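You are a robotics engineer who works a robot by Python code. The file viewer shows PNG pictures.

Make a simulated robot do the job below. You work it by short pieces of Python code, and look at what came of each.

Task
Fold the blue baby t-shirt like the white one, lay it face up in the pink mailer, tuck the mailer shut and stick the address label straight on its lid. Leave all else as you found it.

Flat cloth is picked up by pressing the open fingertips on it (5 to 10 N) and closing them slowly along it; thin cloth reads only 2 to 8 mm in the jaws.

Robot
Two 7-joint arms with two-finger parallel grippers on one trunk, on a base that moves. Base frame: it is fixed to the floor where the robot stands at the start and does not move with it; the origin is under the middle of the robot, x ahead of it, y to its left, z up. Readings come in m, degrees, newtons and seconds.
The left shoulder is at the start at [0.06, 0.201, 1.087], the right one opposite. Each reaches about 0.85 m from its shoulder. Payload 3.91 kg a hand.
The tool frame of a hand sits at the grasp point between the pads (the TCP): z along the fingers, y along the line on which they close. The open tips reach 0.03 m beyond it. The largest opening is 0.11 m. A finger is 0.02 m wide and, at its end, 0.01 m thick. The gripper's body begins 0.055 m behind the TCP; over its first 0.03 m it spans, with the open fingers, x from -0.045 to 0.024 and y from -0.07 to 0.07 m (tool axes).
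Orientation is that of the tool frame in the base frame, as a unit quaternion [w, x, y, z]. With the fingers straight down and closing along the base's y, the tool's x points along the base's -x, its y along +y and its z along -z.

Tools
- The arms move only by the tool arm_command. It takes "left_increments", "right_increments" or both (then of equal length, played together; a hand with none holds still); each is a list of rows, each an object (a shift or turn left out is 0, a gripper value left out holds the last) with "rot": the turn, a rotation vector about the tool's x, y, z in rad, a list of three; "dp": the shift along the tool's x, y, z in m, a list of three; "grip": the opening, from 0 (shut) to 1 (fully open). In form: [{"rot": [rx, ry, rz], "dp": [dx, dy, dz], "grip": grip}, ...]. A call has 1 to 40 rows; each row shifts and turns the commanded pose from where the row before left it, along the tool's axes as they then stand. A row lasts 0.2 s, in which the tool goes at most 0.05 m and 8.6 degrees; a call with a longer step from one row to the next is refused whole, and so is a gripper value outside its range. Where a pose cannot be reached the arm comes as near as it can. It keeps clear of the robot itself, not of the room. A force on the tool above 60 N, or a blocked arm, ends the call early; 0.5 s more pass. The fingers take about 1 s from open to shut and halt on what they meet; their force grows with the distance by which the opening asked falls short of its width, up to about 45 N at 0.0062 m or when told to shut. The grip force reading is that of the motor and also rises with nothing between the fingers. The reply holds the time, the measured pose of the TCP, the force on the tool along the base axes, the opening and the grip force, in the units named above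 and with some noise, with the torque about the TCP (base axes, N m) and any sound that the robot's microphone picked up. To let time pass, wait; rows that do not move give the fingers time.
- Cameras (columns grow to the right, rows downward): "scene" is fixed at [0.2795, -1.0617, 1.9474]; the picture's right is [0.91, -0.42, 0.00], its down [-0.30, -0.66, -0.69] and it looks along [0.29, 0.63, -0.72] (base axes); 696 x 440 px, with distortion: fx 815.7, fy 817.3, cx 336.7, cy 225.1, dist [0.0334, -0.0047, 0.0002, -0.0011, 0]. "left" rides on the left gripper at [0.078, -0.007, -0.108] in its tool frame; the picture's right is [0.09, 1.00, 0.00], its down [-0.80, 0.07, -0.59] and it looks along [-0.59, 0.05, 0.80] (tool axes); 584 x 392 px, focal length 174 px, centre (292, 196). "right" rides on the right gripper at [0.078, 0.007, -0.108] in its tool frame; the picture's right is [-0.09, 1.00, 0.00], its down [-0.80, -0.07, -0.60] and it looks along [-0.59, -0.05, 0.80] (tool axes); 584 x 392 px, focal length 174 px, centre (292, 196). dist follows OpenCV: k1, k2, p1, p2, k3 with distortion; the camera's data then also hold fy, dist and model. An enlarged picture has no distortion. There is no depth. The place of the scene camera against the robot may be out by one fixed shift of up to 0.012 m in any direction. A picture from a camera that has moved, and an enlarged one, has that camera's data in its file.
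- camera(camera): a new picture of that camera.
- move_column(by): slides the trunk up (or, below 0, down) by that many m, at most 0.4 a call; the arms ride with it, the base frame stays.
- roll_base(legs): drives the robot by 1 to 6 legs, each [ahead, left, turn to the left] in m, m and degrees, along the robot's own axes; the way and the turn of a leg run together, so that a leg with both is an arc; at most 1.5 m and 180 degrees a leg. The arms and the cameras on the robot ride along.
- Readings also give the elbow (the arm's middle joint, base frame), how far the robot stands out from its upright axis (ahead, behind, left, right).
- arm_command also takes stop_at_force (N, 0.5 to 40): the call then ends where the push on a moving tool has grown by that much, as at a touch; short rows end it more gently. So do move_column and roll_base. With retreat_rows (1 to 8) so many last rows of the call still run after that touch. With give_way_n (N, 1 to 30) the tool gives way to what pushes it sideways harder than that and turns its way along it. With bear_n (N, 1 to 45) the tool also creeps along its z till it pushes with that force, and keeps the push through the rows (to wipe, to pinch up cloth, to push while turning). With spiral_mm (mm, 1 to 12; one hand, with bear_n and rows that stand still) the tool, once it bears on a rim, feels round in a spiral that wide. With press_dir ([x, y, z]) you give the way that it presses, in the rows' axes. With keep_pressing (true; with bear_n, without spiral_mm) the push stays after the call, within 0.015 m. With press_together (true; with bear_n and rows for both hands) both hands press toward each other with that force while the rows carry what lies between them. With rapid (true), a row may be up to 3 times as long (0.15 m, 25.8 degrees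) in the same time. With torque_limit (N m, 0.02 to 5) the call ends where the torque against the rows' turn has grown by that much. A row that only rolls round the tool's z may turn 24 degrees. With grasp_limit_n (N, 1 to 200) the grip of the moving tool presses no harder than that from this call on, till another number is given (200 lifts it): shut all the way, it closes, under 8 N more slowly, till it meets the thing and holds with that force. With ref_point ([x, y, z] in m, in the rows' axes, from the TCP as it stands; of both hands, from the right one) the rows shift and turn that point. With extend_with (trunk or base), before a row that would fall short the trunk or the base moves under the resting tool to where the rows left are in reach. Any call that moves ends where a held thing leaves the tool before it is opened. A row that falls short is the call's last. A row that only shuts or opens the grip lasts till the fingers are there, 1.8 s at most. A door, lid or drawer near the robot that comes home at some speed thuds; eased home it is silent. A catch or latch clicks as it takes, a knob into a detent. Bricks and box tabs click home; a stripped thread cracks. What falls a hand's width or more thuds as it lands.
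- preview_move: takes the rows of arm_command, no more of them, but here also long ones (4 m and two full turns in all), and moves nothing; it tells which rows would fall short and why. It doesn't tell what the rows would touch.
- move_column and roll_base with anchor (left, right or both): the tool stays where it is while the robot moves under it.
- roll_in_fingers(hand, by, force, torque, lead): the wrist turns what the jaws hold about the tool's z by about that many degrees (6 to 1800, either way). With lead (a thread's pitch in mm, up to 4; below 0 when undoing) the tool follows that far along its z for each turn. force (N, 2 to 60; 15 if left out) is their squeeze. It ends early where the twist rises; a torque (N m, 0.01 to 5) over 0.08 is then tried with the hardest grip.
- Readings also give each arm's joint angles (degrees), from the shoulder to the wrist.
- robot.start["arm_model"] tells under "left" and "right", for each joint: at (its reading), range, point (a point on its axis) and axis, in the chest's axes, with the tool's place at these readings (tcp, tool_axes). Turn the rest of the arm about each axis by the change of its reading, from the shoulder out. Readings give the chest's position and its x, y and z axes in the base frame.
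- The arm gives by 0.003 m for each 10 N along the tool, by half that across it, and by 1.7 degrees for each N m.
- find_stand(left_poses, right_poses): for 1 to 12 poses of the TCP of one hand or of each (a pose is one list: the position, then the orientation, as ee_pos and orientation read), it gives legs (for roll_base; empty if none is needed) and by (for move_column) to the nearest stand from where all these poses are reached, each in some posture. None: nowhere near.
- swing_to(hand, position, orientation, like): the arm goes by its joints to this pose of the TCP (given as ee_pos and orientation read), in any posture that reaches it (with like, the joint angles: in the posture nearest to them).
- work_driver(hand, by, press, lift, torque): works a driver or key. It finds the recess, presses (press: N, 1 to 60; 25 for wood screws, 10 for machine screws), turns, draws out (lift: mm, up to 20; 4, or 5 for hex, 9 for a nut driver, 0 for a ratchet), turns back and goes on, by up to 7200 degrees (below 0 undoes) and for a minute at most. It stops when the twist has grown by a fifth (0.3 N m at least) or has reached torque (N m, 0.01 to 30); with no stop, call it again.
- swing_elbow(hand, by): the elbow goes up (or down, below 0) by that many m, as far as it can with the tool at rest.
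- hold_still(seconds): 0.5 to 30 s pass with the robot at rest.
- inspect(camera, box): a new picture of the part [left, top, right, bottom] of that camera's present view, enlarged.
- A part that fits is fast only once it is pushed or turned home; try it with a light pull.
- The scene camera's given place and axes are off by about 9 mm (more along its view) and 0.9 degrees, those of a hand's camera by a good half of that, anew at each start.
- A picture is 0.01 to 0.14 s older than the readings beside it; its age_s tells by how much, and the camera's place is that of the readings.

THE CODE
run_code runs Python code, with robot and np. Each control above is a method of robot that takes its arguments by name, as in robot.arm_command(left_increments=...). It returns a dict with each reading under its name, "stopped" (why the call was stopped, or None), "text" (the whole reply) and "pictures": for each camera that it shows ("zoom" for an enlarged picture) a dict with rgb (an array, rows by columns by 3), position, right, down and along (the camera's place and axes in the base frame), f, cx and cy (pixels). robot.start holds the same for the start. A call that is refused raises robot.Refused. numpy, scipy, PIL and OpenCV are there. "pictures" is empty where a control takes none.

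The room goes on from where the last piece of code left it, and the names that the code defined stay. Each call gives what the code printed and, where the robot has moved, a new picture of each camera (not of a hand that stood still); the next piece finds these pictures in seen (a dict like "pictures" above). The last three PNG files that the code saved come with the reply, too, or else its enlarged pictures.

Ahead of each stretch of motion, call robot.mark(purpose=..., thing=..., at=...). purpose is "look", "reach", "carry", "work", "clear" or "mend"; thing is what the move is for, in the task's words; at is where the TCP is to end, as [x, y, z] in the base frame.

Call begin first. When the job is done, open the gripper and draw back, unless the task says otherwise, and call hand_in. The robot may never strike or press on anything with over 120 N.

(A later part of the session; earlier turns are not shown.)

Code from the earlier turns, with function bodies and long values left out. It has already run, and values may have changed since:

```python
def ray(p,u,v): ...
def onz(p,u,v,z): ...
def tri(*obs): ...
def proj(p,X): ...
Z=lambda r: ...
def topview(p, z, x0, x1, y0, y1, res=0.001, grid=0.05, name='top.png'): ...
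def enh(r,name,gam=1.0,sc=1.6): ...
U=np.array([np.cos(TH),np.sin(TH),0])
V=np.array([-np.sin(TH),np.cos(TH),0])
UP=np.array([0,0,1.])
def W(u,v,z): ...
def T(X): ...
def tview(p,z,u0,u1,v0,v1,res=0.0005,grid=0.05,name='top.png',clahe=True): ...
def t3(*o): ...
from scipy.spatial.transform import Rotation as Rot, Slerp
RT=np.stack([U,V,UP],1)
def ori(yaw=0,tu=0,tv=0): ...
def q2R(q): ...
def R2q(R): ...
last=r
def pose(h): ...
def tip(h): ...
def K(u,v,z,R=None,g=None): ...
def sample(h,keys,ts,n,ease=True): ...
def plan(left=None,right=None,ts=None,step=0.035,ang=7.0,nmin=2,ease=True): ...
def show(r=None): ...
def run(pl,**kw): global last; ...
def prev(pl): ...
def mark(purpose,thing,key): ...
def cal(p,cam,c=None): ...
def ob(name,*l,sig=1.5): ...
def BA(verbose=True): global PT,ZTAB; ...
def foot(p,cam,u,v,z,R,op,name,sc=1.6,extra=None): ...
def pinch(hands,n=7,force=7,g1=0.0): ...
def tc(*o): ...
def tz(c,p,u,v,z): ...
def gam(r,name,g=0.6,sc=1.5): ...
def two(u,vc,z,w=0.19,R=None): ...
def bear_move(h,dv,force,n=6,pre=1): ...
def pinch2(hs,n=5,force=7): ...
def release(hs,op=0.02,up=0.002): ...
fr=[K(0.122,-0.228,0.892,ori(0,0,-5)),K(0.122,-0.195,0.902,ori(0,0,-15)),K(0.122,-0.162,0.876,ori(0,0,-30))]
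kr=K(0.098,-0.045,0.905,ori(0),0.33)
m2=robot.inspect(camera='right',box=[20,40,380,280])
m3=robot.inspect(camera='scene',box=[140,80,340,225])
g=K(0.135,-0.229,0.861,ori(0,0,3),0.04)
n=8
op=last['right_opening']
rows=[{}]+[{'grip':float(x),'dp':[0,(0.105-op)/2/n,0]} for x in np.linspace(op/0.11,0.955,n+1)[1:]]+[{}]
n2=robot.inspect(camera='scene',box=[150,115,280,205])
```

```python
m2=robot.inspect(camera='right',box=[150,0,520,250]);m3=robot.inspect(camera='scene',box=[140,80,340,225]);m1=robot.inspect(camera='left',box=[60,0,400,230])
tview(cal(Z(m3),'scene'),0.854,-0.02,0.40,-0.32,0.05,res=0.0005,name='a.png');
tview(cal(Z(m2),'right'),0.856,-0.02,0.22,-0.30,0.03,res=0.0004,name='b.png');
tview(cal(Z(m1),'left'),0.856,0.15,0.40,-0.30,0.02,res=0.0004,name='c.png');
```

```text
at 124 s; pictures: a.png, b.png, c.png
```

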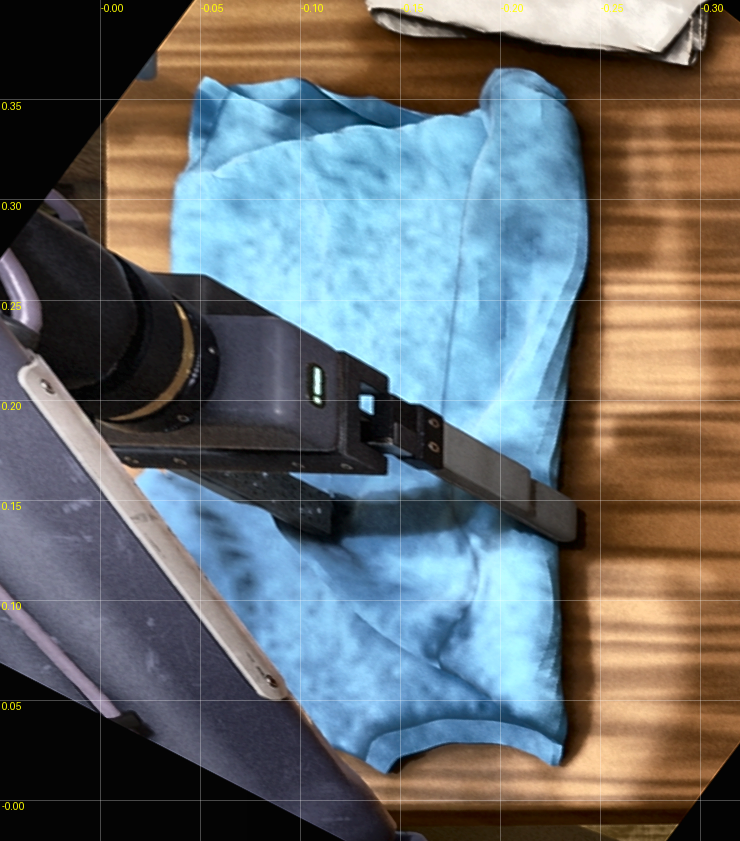

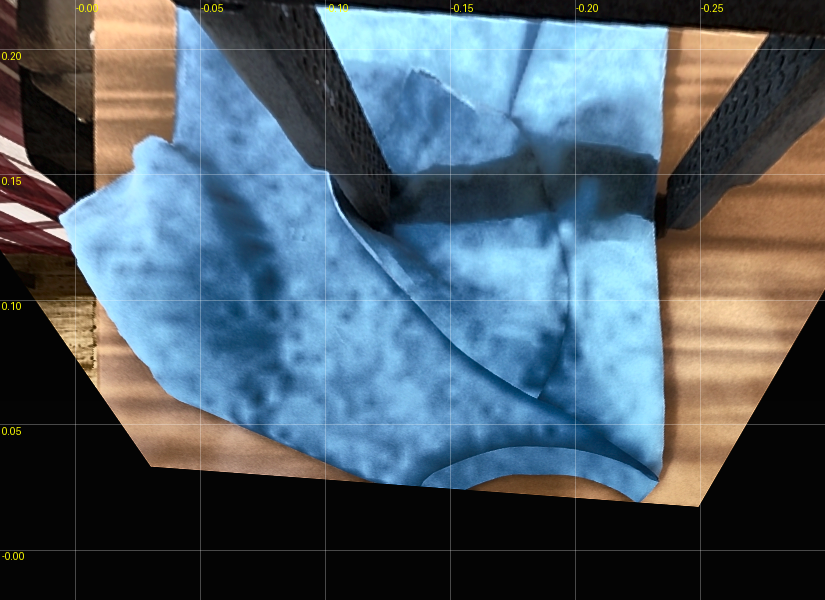

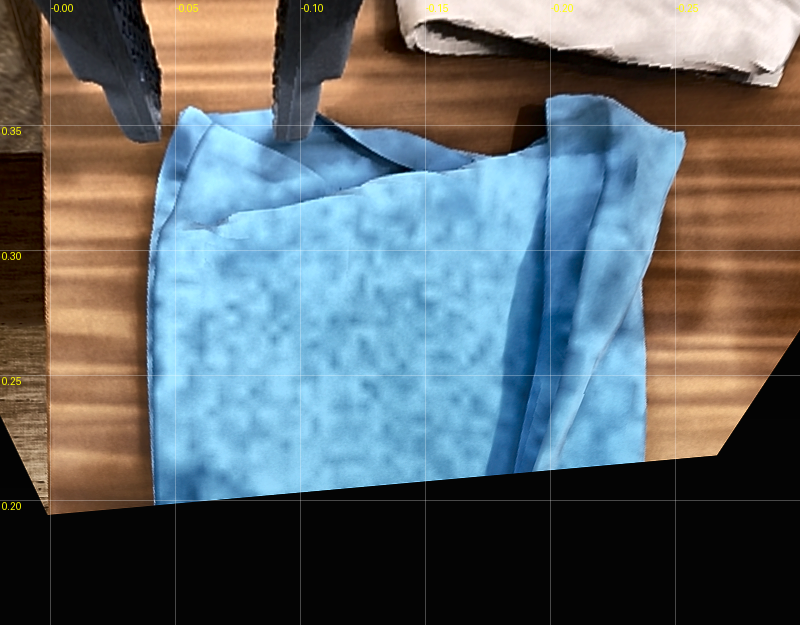

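```python
g=K(0.112,-0.188,0.862,ori(0),0.05)
mark('mend','blue baby t-shirt',g)
run(plan(right=[K(0.13,-0.18,0.888,ori(0,0,2),0.85),K(0.114,-0.187,0.886,ori(0),0.05),g],ts=[2,6,8.5],step=0.012))
mark('mend','blue baby t-shirt',K(0.112,-0.228,0.857))
bear_move('right',[0,-0.04,0],2.5,n=6,pre=2)
m2=robot.inspect(camera='right',box=[200,0,570,250]);m3=robot.inspect(camera='scene',box=[140,80,340,225])
tview(cal(Z(m3),'scene'),0.854,-0.02,0.40,-0.32,0.05,res=0.0005,name='a.png');
tview(cal(Z(m2),'right'),0.856,-0.02,0.22,-0.30,0.03,res=0.0004,name='b.png');
```

```text
t 126.5 stopped None
  left tip [ 0.324  -0.0707  0.914 ] z [-0.0029 -0.0077 -1.    ] y [-0.0005  1.     -0.0077] F [0.5326 0.0796 0.    ] open 0.0313 gf 0.0 q [-11.5, 55.0, -7.6, 64.9, -15.0, 63.7, 14.0]
  right tip [ 0.1118 -0.1886  0.8624] z [ 0.0005  0.004  -1.    ] y [0.0015 1.     0.004 ] F [-0.1946  0.046  -0.3   ] open 0.0049 gf 0.1 q [-23.9, 51.7, 12.7, 103.8, -39.9, 44.1, 66.7]
   ["right joints allow a turn about the tool's z of: [180.0, -260.0]"]
t 128.6 stopped None
  left tip [ 0.3239 -0.0708  0.914 ] z [-0.0029 -0.0077 -1.    ] y [-0.0005  1.     -0.0077] F [ 0.5096 -0.0177  0.    ] open 0.0313 gf 0.1 q [-11.5, 55.0, -7.6, 64.9, -15.0, 63.7, 14.0]
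  right tip [ 0.1123 -0.2286  0.8553] z [ 0.0007  0.006  -1.    ] y [0.0015 1.     0.006 ] F [-0.0566  0.6299  1.    ] open 0.0049 gf 0.0 q [-19.9, 48.8, 10.8, 108.5, -41.4, 40.7, 63.9]
   ["right joints allow a turn about the tool's z of: [190.0, -250.0]"]
at 129 s; pictures: scene, right, a.png, b.png
```

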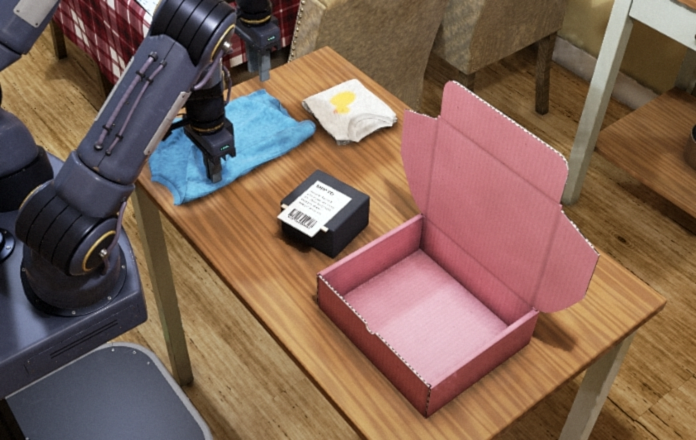

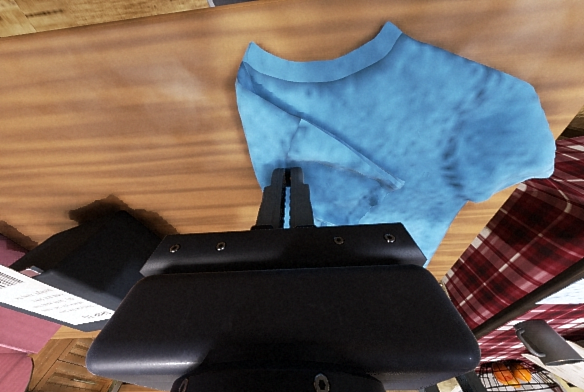

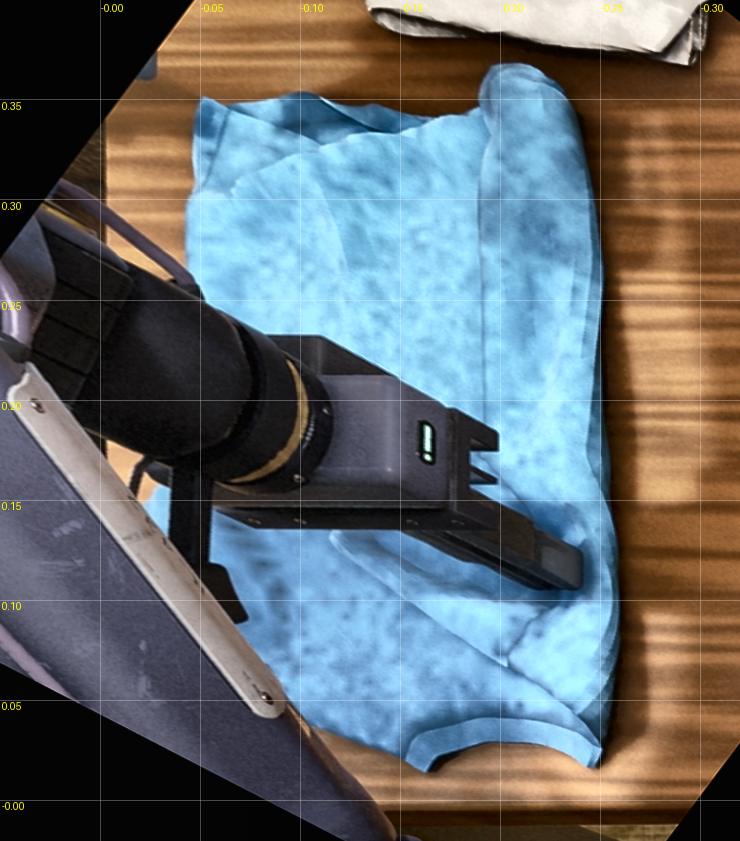

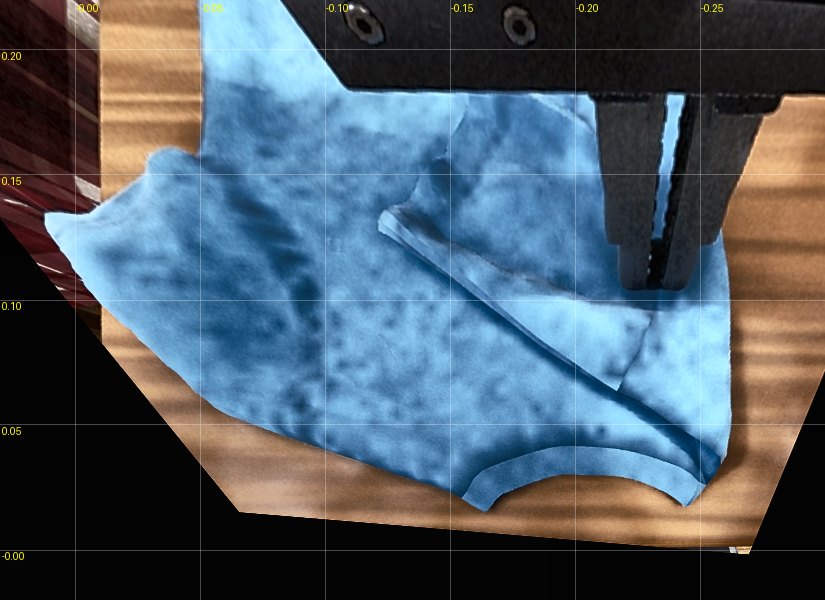

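```python
mark('mend','blue baby t-shirt',K(0.11,-0.268,0.856))
p,R=pose('right');d=R.T@(RT@np.array([-0.002,-0.04,0]))/6
run({'right_increments':[{'dp':d.tolist()}]*6})
m2=robot.inspect(camera='right',box=[230,0,584,250]);m3=robot.inspect(camera='scene',box=[140,80,340,225])
tview(cal(Z(m3),'scene'),0.854,-0.02,0.40,-0.35,0.03,res=0.0005,name='a.png');
tview(cal(Z(m2),'right'),0.856,-0.02,0.22,-0.33,0.03,res=0.0004,name='b.png');
```

```text
t 130.3 stopped None
  left tip [ 0.324  -0.0707  0.914 ] z [-0.0027 -0.0057 -1.    ] y [-0.0005  1.     -0.0057] F [0.6299 0.0566 0.1   ] open 0.0313 gf 0.0 q [-11.5, 55.0, -7.6, 64.9, -15.0, 63.7, 14.0]
  right tip [ 0.1097 -0.2688  0.855 ] z [ 0.0007  0.006  -1.    ] y [0.0015 1.     0.006 ] F [-0.2052  0.8706  1.8   ] open 0.0049 gf 0.1 q [-15.7, 45.1, 9.3, 113.0, -42.5, 38.4, 60.4]
   ["right joints allow a turn about the tool's z of: [200.0, -250.0]"]
at 130 s; pictures: scene, right, a.png, b.png
```

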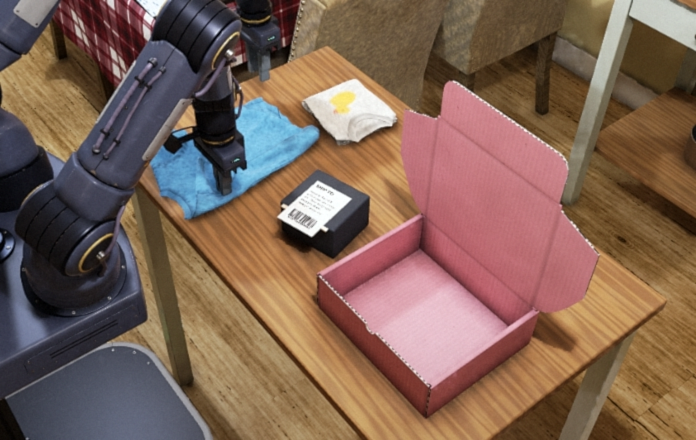

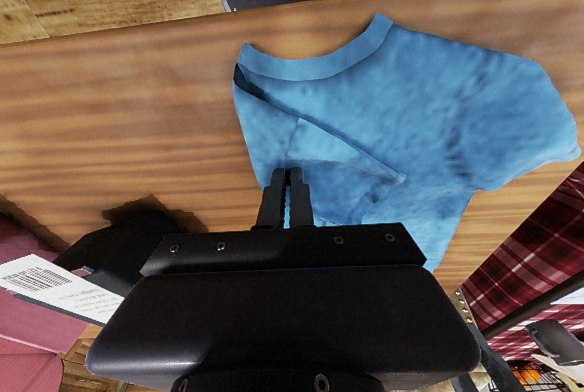

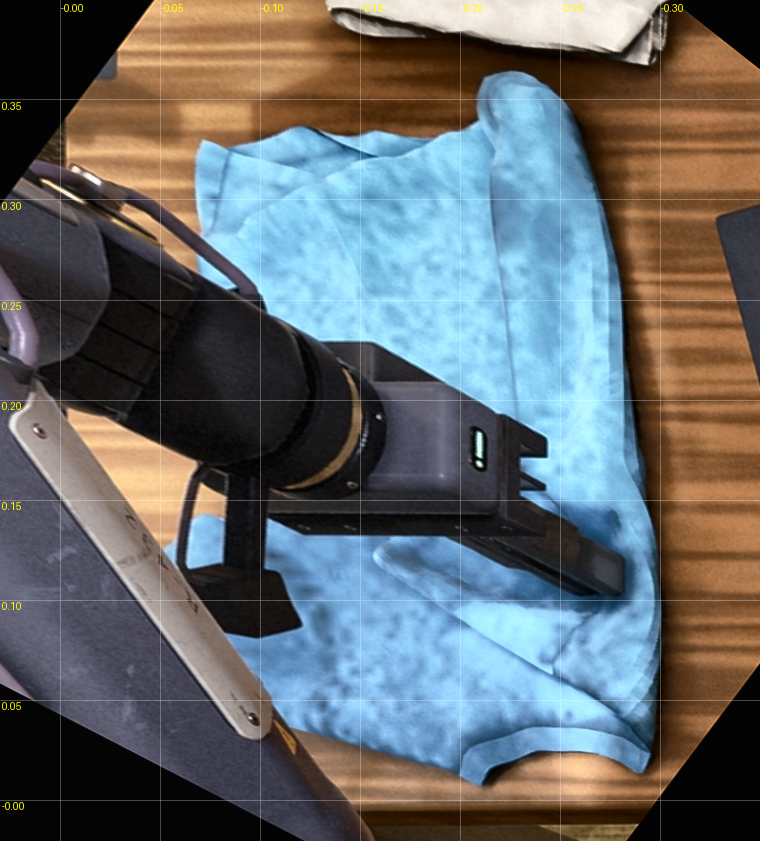

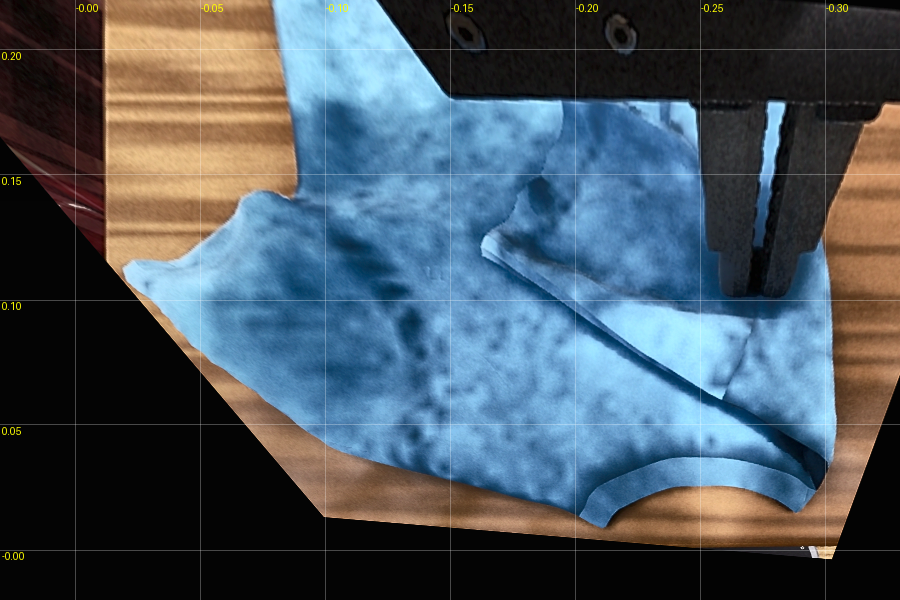

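```python
kr=K(0.095,-0.075,0.92,ori(10),0.3)
mark('reach','blue baby t-shirt',kr)
run(plan(right=[K(0.11,-0.262,0.89,None,0.08),kr],step=0.03))
m1=robot.inspect(camera='left',box=[60,0,400,230]);m2=robot.inspect(camera='right',box=[40,30,400,270]);m3=robot.inspect(camera='scene',box=[140,80,340,225])
tview(cal(Z(m1),'left'),0.855,0.15,0.40,-0.32,-0.02,res=0.0003,name='a.png');
tview(cal(Z(m2),'right'),0.856,-0.02,0.24,-0.34,0.02,res=0.0004,name='b.png');gam(m3,'c.png',0.8)
```

```text
t 133.4 stopped None
  left tip [ 0.324  -0.0704  0.914 ] z [-0.0029 -0.0077 -1.    ] y [-0.0005  1.     -0.0077] F [ 0.5609 -0.2353 -0.2   ] open 0.0313 gf 0.0 q [-11.5, 55.0, -7.6, 64.9, -15.0, 63.6, 14.0]
  right tip [ 0.0949 -0.0743  0.9186] z [ 0.0018 -0.0061 -1.    ] y [-0.1778  0.984  -0.0063] F [-0.0973  0.023  -0.2   ] open 0.0339 gf 0.0 q [-35.6, 57.0, 18.8, 87.4, -34.7, 58.7, 61.9]
   ["right joints allow a turn about the tool's z of: [170.0, -250.0]"]
at 133 s; pictures: scene, right, a.png, b.png, c.png
```

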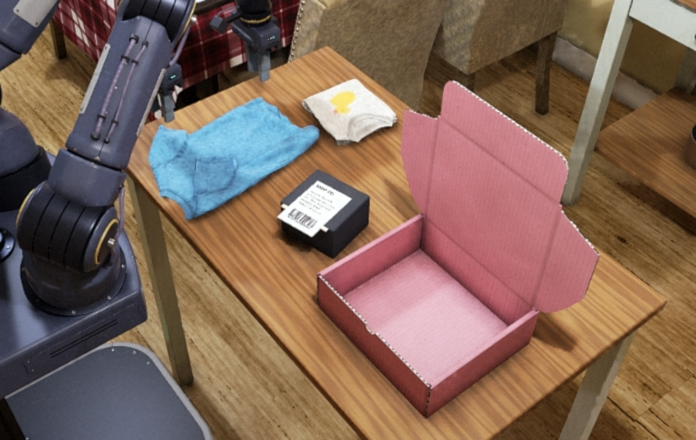

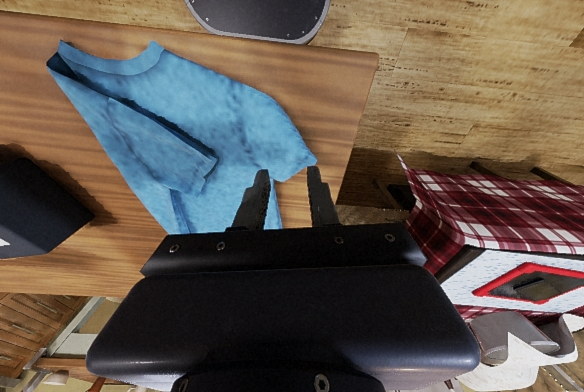

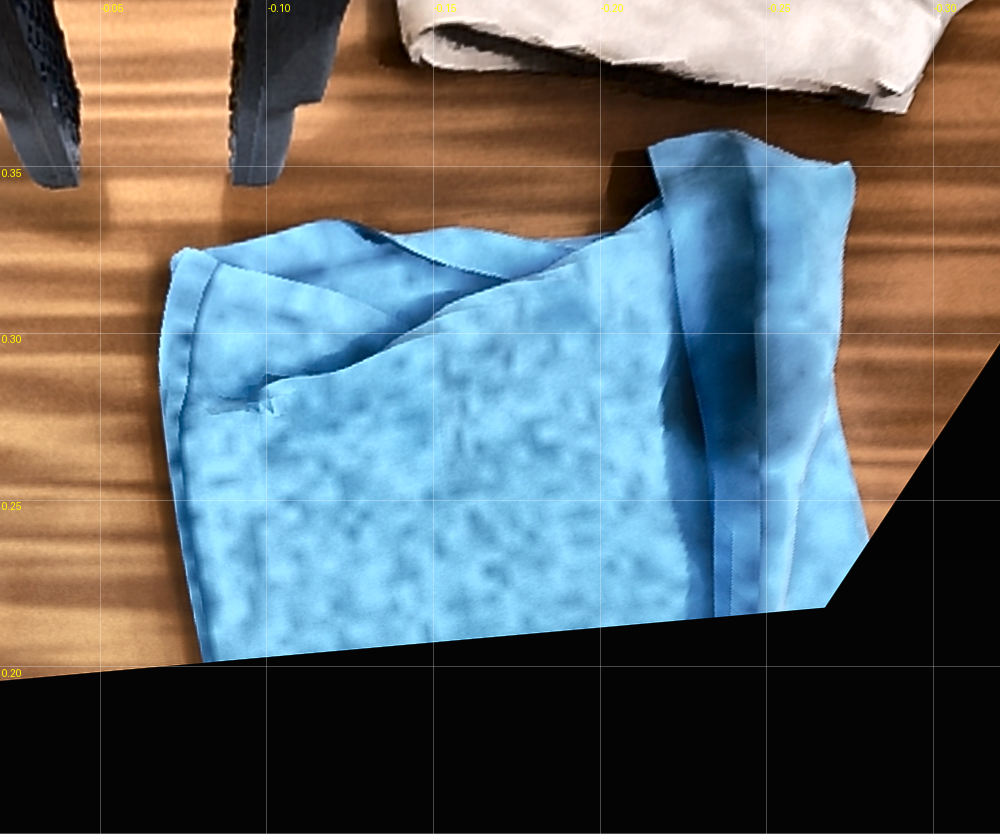

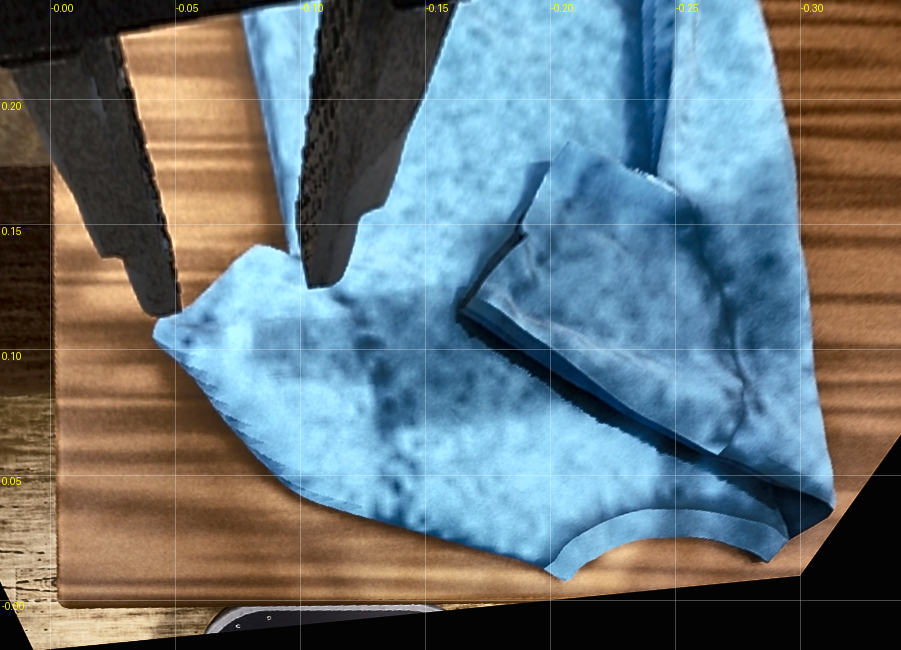

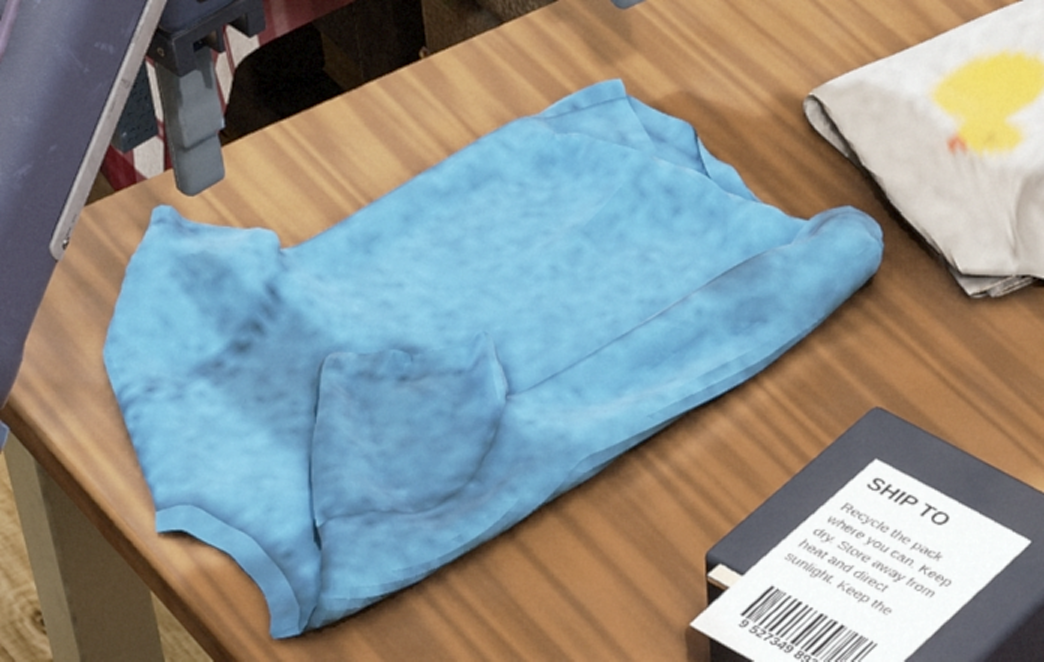

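```python
q=1/1.5
print('tip',tc(('scene',Z(m3),160*q,207*q),('right',seen['right'],316,163)))
n1=robot.inspect(camera='left',box=[90,50,300,190]);enh(n1,'a.png')
n2=robot.inspect(camera='scene',box=[245,90,335,165]);gam(n2,'b.png',0.9,1.5)
n3=robot.inspect(camera='right',box=[215,70,345,200]);enh(n3,'c.png')
```

```text
tip (array([ 0.103 , -0.0441,  0.8701]), [0.0001, 0.0001])
at 133 s; pictures: a.png, b.png, c.png
```

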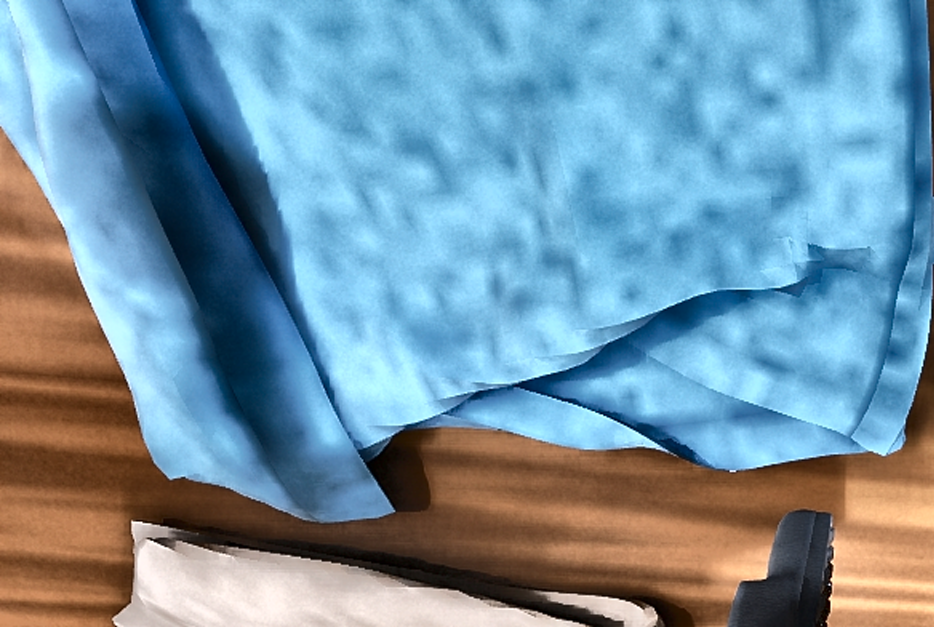

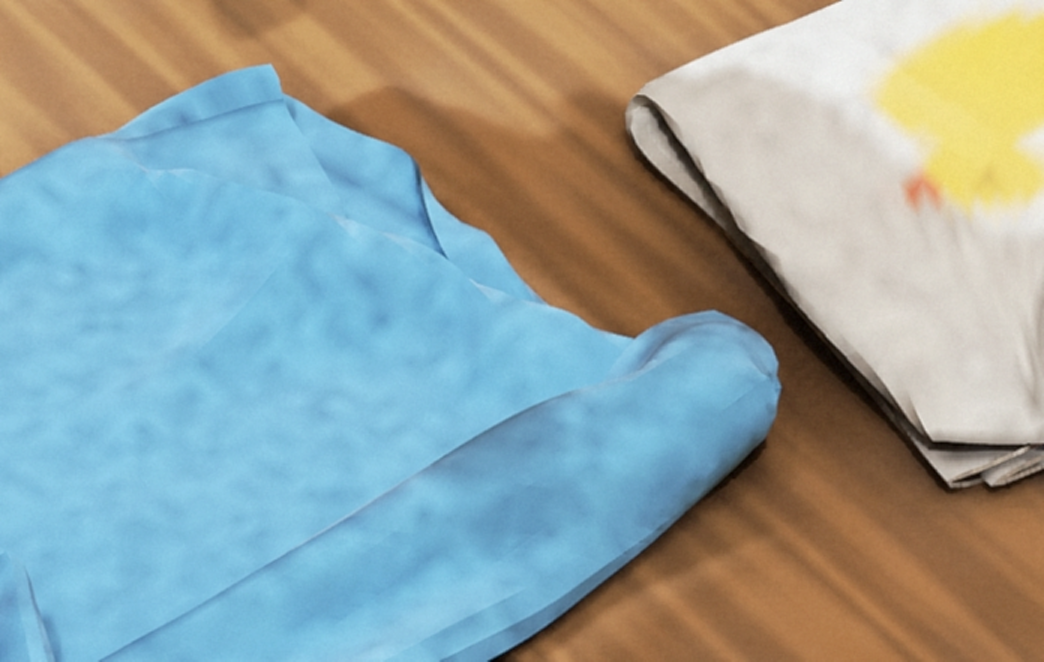

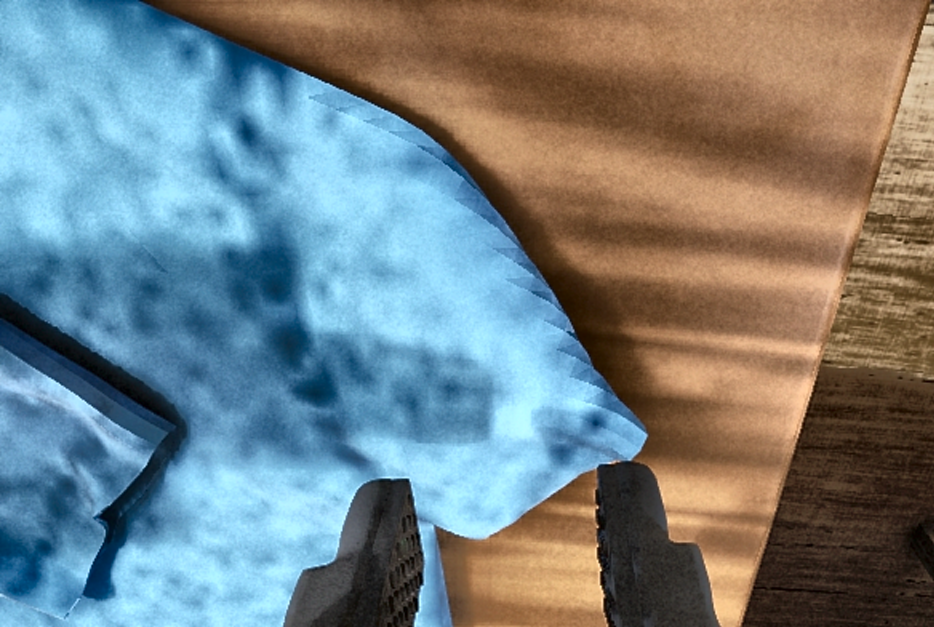

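```python
AN=9.5
def an(a,n):
    c,s_=np.cos(np.radians(AN)),np.sin(np.radians(AN));return a*c-n*s_,a*s_+n*c
def oa(lean_n=0,lean_a=0,yaw=0):
    return Rot.from_rotvec(UP*np.radians(AN)).as_matrix()@ori(yaw,lean_a,lean_n)
def KA(a,n,z,R=None,g=None): return K(*an(a,n),z,R,g)
def tipA(h):
    t=tip(h);c,s_=np.cos(np.radians(AN)),np.sin(np.radians(AN));return np.array([t[0]*c+t[1]*s_,-t[0]*s_+t[1]*c,t[2]])
gl=KA(0.290,-0.131,0.8555,oa(),0.25);gr=KA(0.091,-0.072,0.855,oa(),0.31)
fl=[KA(0.290,-0.155,0.876,oa(8)),KA(0.291,-0.192,0.885,oa(22)),KA(0.292,-0.229,0.869,oa(35))]
fr=[KA(0.091,-0.112,0.895,oa(3)),KA(0.091,-0.185,0.918,oa(10)),KA(0.091,-0.258,0.878,oa(18))]
x=prev(plan(left=[gl]+fl,right=[gr]+fr))
foot(Z(m1),'left',*an(0.29,-0.131),0.853,oa(),0.027,'a.png')
if 'every row' in x['text']:
    mark('reach','blue baby t-shirt',gl)
    run(plan(left=[gl],right=[gr],step=0.022))
    pinch2({'left':-1,'right':-1})
    print(tipA('left'),tipA('right'))
```

```text
13 rows: right hand would fall short: row 8 (row 8: the arm would meet the other arm; short by 0.021 m and 2.0 degrees; another posture of the arm reaches the last pose; with extend_with the robot looks for a place from which the rows are in reach)
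at 133 s; pictures: scene, a.png
```

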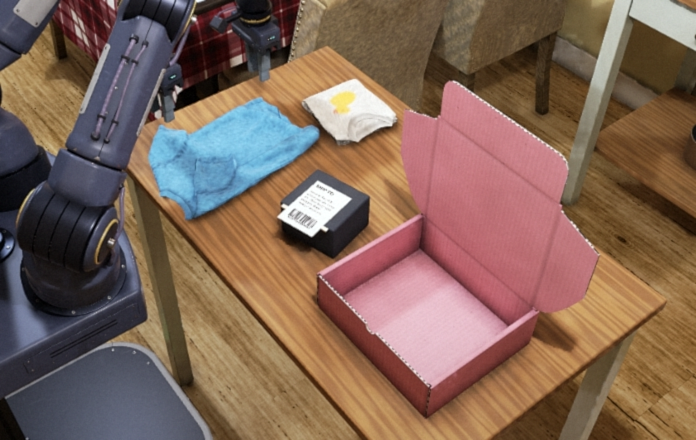

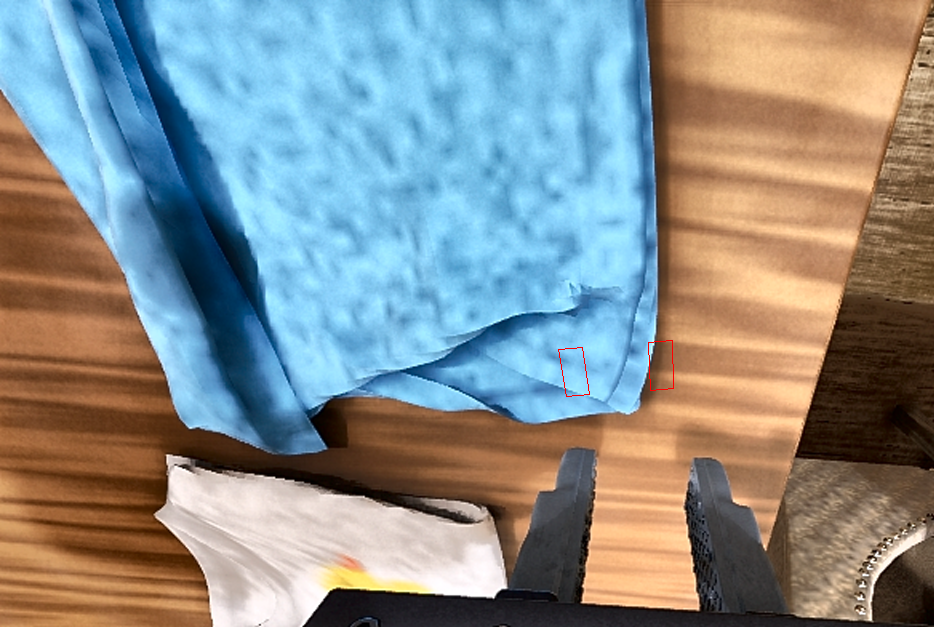

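```python
gl=KA(0.289,-0.134,0.8555,oa(),0.25);gr=KA(0.091,-0.072,0.855,oa(),0.31)
for la,ll in ((12,(4,14,32)),(20,(4,14,32)),(20,(2,8,25))):
    fl=[KA(0.289,-0.157,0.876,oa(ll[0])),KA(0.29,-0.193,0.885,oa(ll[1])),KA(0.291,-0.229,0.869,oa(ll[2]))]
    fr=[KA(0.091,-0.112,0.893,oa(8,la*0.6)),KA(0.091,-0.185,0.912,oa(15,la)),KA(0.091,-0.258,0.878,oa(18,la))]
    x=prev(plan(left=[gl]+fl,right=[gr]+fr,step=0.02,ang=5))
    if 'every row' in x['text']: break
```

```text
23 rows: every row is in reach
at 133 s; pictures: scene
```

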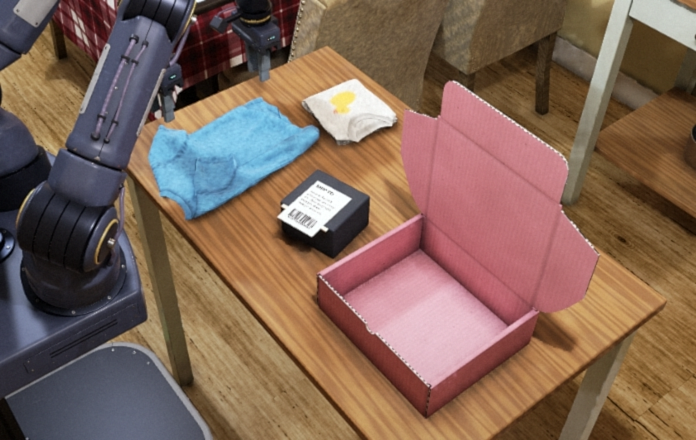

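```python
mark('reach','blue baby t-shirt',gl)
run(plan(left=[gl],right=[gr],step=0.022))
pinch2({'left':-1,'right':-1})
print(tipA('left'),tipA('right'))
```

```text
t 135.2 stopped None
  left tip [ 0.3073 -0.0841  0.8558] z [ 0.0002  0.006  -1.    ] y [-0.1677  0.9858  0.0059] F [ 0.5609 -0.2353  0.1   ] open 0.0273 gf 0.1 q [-13.2, 58.8, -10.6, 70.9, -13.9, 54.1, 25.5]
  right tip [ 0.1013 -0.0562  0.8547] z [ 0.0019 -0.0021 -1.    ] y [-0.1616  0.9869 -0.0024] F [0.023  0.0973 0.6   ] open 0.0339 gf 0.0 q [-36.0, 66.0, 16.6, 84.2, -38.1, 52.9, 64.9]
   ["left joints allow a turn about the tool's z of: [220.0, -150.0]", "right joints allow a turn about the tool's z of: [160.0, -250.0]"]
t 137.0 stopped None
  left tip [ 0.3093 -0.095   0.8521] z [ 0.0101  0.0037 -0.9999] y [-0.1658  0.9862  0.0019] F [-0.0442  1.5518  7.5   ] open 0.0029 gf 44.7 q [-14.1, 59.9, -10.6, 70.2, -13.8, 53.5, 26.5]
  right tip [ 0.104  -0.0693  0.8534] z [ 0.0041  0.0019 -1.    ] y [-0.1658  0.9862  0.0012] F [-0.7997  1.8331  6.4   ] open 0.0035 gf 45.3 q [-34.6, 64.8, 16.2, 86.4, -38.4, 51.5, 64.0]
   ["left joints allow a turn about the tool's z of: [220.0, -150.0]", "right joints allow a turn about the tool's z of: [160.0, -250.0]"]
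[ 0.2894 -0.1448  0.8521] [ 0.0911 -0.0855  0.8534]
at 137 s; pictures: scene, right, left
```

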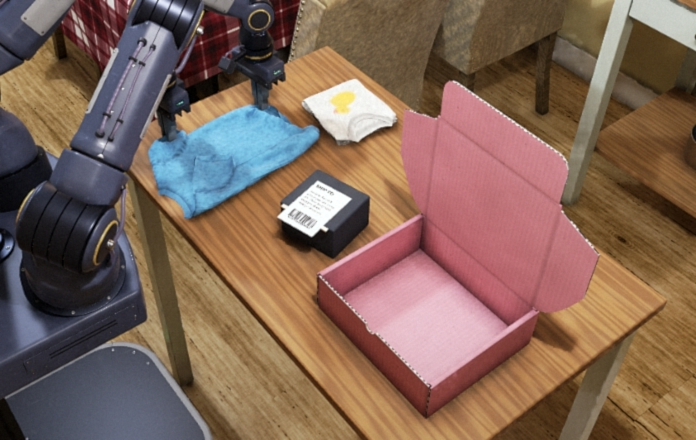

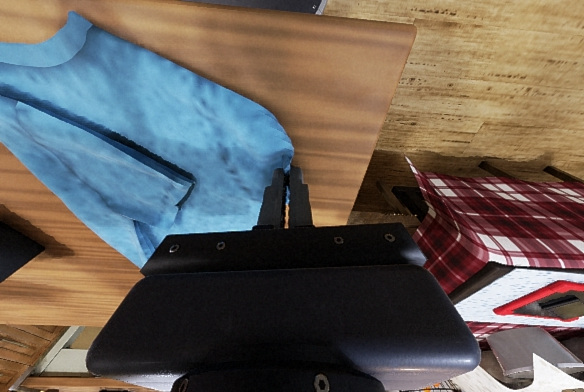

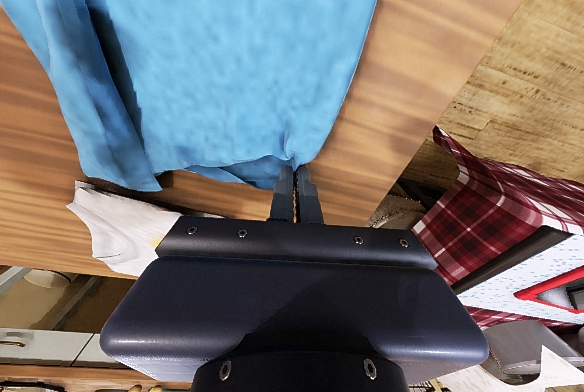

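```python
fl=[KA(0.289,-0.157,0.878,oa(4)),KA(0.29,-0.19,0.886,oa(14)),KA(0.291,-0.221,0.871,oa(32))]
fr=[KA(0.091,-0.112,0.895,oa(8,7)),KA(0.091,-0.18,0.914,oa(15,12)),KA(0.091,-0.247,0.882,oa(18,12))]
pl=plan(left=fl,right=fr,step=0.02,ang=5);x=prev(pl)
if 'every row' in x['text']:
    mark('work','blue baby t-shirt',fl[-1]);run(pl);print(tipA('left'),tipA('right'))
def aview(p,z,a0,a1,n0,n1,res=0.0004,name='a.png'):
    global U,V
    U0,V0=U,V;c,s_=np.cos(np.radians(AN)),np.sin(np.radians(AN));U,V=c*U0+s_*V0,-s_*U0+c*V0
    try: tview(p,z,a0,a1,n0,n1,res=res,name=name)
    finally: U,V=U0,V0
m1=robot.inspect(camera='left',box=[150,0,450,230]);m2=robot.inspect(camera='right',box=[130,0,480,240]);m3=robot.inspect(camera='scene',box=[140,80,340,225])
aview(cal(Z(m1),'left'),0.857,0.1,0.36,-0.36,-0.1,name='a.png');aview(cal(Z(m2),'right'),0.858,-0.06,0.2,-0.36,-0.1,name='b.png');gam(m3,'c.png',0.8)
```

```text
15 rows: every row is in reach
t 141.2 stopped None
  left tip [ 0.3235 -0.1707  0.8681] z [-0.0966  0.5239 -0.8463] y [-0.1393  0.8348  0.5327] F [-0.2105  1.2828  0.5   ] open 0.0027 gf 44.3 q [-29.3, 87.1, -20.7, 29.6, -22.8, 92.6, 38.4]
  right tip [ 0.13   -0.2313  0.8784] z [ 0.1534  0.3348 -0.9297] y [-0.1851  0.934   0.3057] F [-0.1256  0.338  -0.4   ] open 0.0034 gf 44.5 q [-6.5, 40.3, 15.0, 119.1, -44.6, 18.0, 48.7]
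   ["left joints allow a turn about the tool's z of: [210.0, -140.0]", "right joints allow a turn about the tool's z of: [220.0, -240.0]"]
[ 0.2909 -0.2217  0.8681] [ 0.09   -0.2495  0.8784]
at 141 s; pictures: scene, right, left, a.png, b.png, c.png
```

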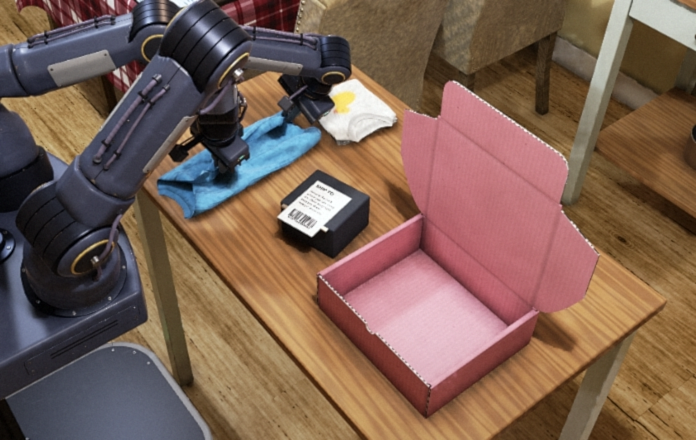

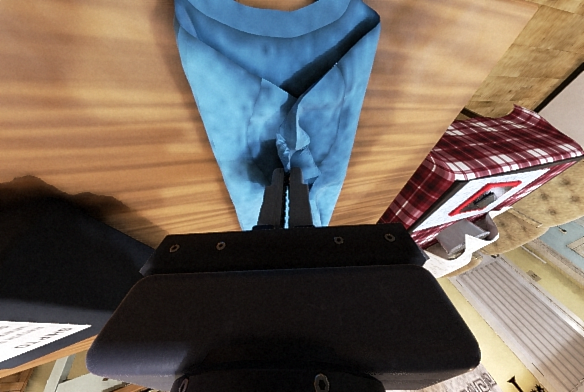

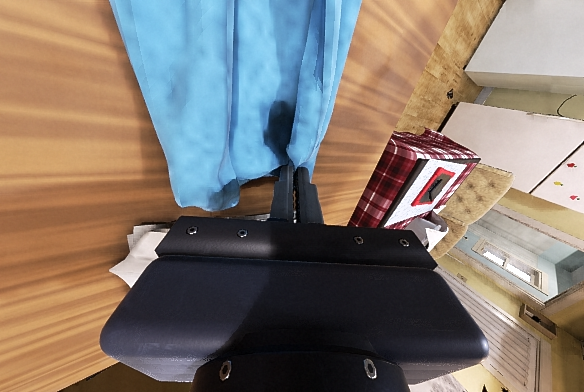

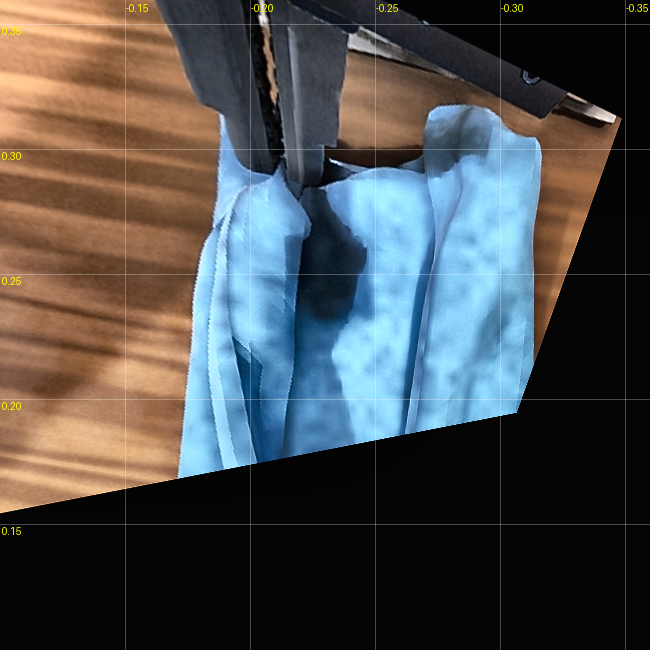

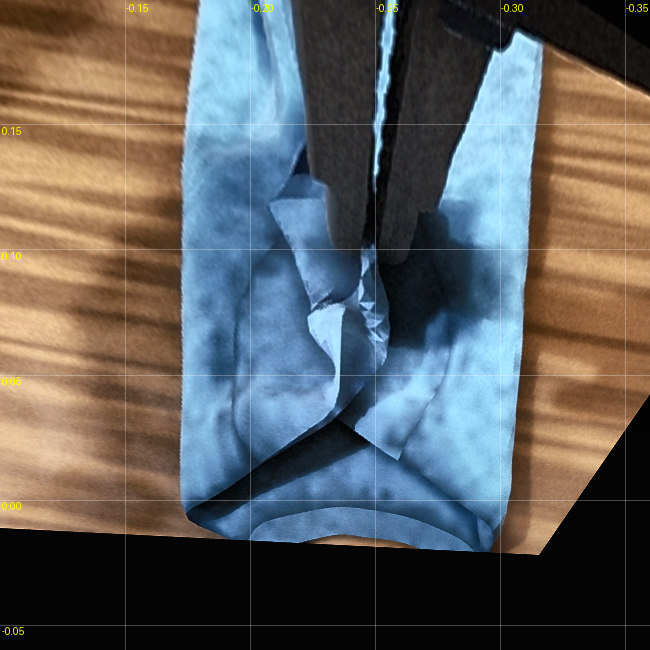

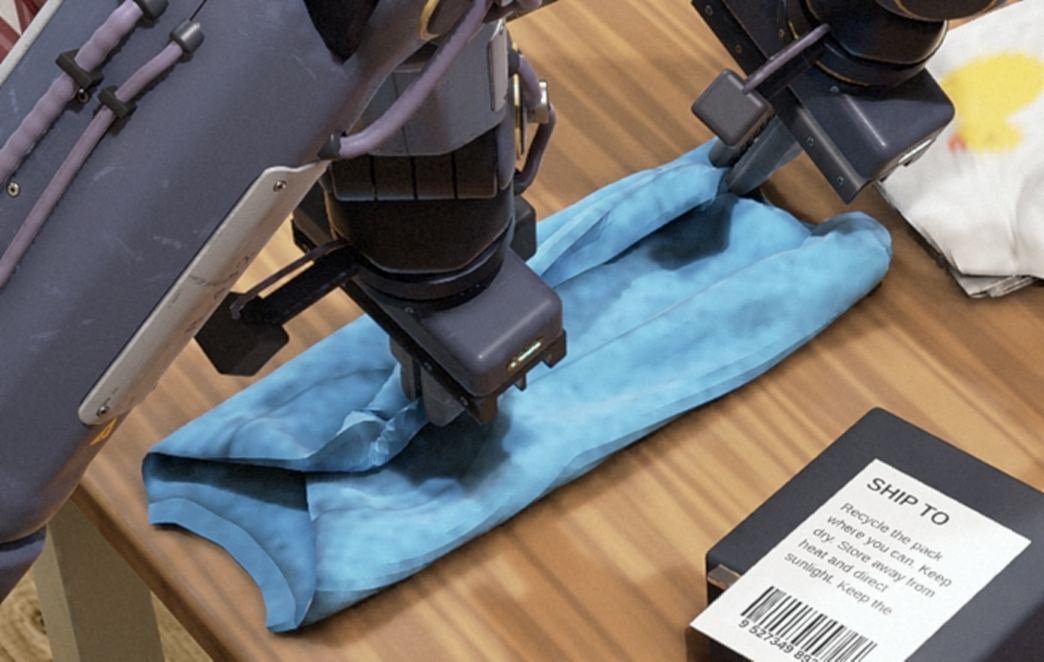

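```python
mark('clear','blue baby t-shirt',KA(0.29,-0.26,0.92))
run(plan(left=[KA(0.291,-0.216,0.866)],right=[KA(0.091,-0.249,0.869)],nmin=2))
release({'left':-1,'right':-1},op=0.016,up=0.0)
run(plan(left=[KA(0.291,-0.24,0.875,oa(30)),KA(0.29,-0.25,0.925,oa(5))],right=[KA(0.091,-0.268,0.875,oa(16,10)),KA(0.085,-0.265,0.925,oa(0,3))],step=0.02))
m1=robot.inspect(camera='left',box=[150,0,450,230]);m2=robot.inspect(camera='right',box=[170,20,450,240]);m3=robot.inspect(camera='scene',box=[140,80,340,225])
aview(cal(Z(m1),'left'),0.859,0.1,0.36,-0.36,-0.1,name='a.png');aview(cal(Z(m2),'right'),0.859,-0.06,0.2,-0.36,-0.1,name='b.png');gam(m3,'c.png',0.8)
```

```text
t 142.6 stopped None
  left tip [ 0.3226 -0.1649  0.8661] z [-0.0966  0.5239 -0.8463] y [-0.1393  0.8348  0.5327] F [-0.1822  0.9679  0.8   ] open 0.0027 gf 44.9 q [-29.2, 86.2, -20.8, 31.8, -22.9, 91.2, 38.5]
  right tip [ 0.1309 -0.2303  0.8689] z [ 0.1534  0.3348 -0.9297] y [-0.1851  0.934   0.3057] F [0.2406 0.1486 0.    ] open 0.0034 gf 44.6 q [-7.5, 41.7, 13.2, 118.8, -45.5, 16.3, 49.5]
   ["left joints allow a turn about the tool's z of: [210.0, -140.0]", "right joints allow a turn about the tool's z of: [230.0, -240.0]"]
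t 143.6 stopped None
  left tip [ 0.322  -0.1594  0.8702] z [-0.0966  0.5239 -0.8463] y [-0.1393  0.8348  0.5327] F [-0.1362  1.1625  0.6   ] open 0.0157 gf 0.1 q [-29.2, 84.9, -20.9, 33.5, -23.0, 90.6, 38.3]
  right tip [ 0.1296 -0.2246  0.8712] z [ 0.1515  0.3349 -0.93  ] y [-0.1848  0.9339  0.3062] F [-0.1999  0.4583 -0.1   ] open 0.0164 gf 0.1 q [-8.5, 41.8, 13.2, 118.6, -45.2, 16.7, 50.2]
   ["left joints allow a turn about the tool's z of: [220.0, -140.0]", "right joints allow a turn about the tool's z of: [220.0, -240.0]"]
t 145.4 stopped None
  left tip [ 0.3268 -0.1987  0.925 ] z [-0.0091  0.0843 -0.9964] y [-0.1616  0.9832  0.0846] F [ 0.4353  0.1026 -0.2   ] open 0.0157 gf 0.0 q [-26.2, 66.2, -11.3, 50.7, -13.3, 73.3, 34.9]
  right tip [ 0.1274 -0.2463  0.9255] z [ 0.0523  0.0083 -0.9986] y [-0.1658  0.9862 -0.0005] F [ 0.0407  0.6069 -0.5   ] open 0.0164 gf 0.1 q [-15.4, 38.7, 17.8, 108.4, -40.2, 49.6, 50.8]
   ["left joints allow a turn about the tool's z of: [220.0, -150.0]", "right joints allow a turn about the tool's z of: [200.0, -240.0]"]
at 145 s; pictures: scene, right, left, a.png, b.png, c.png
```

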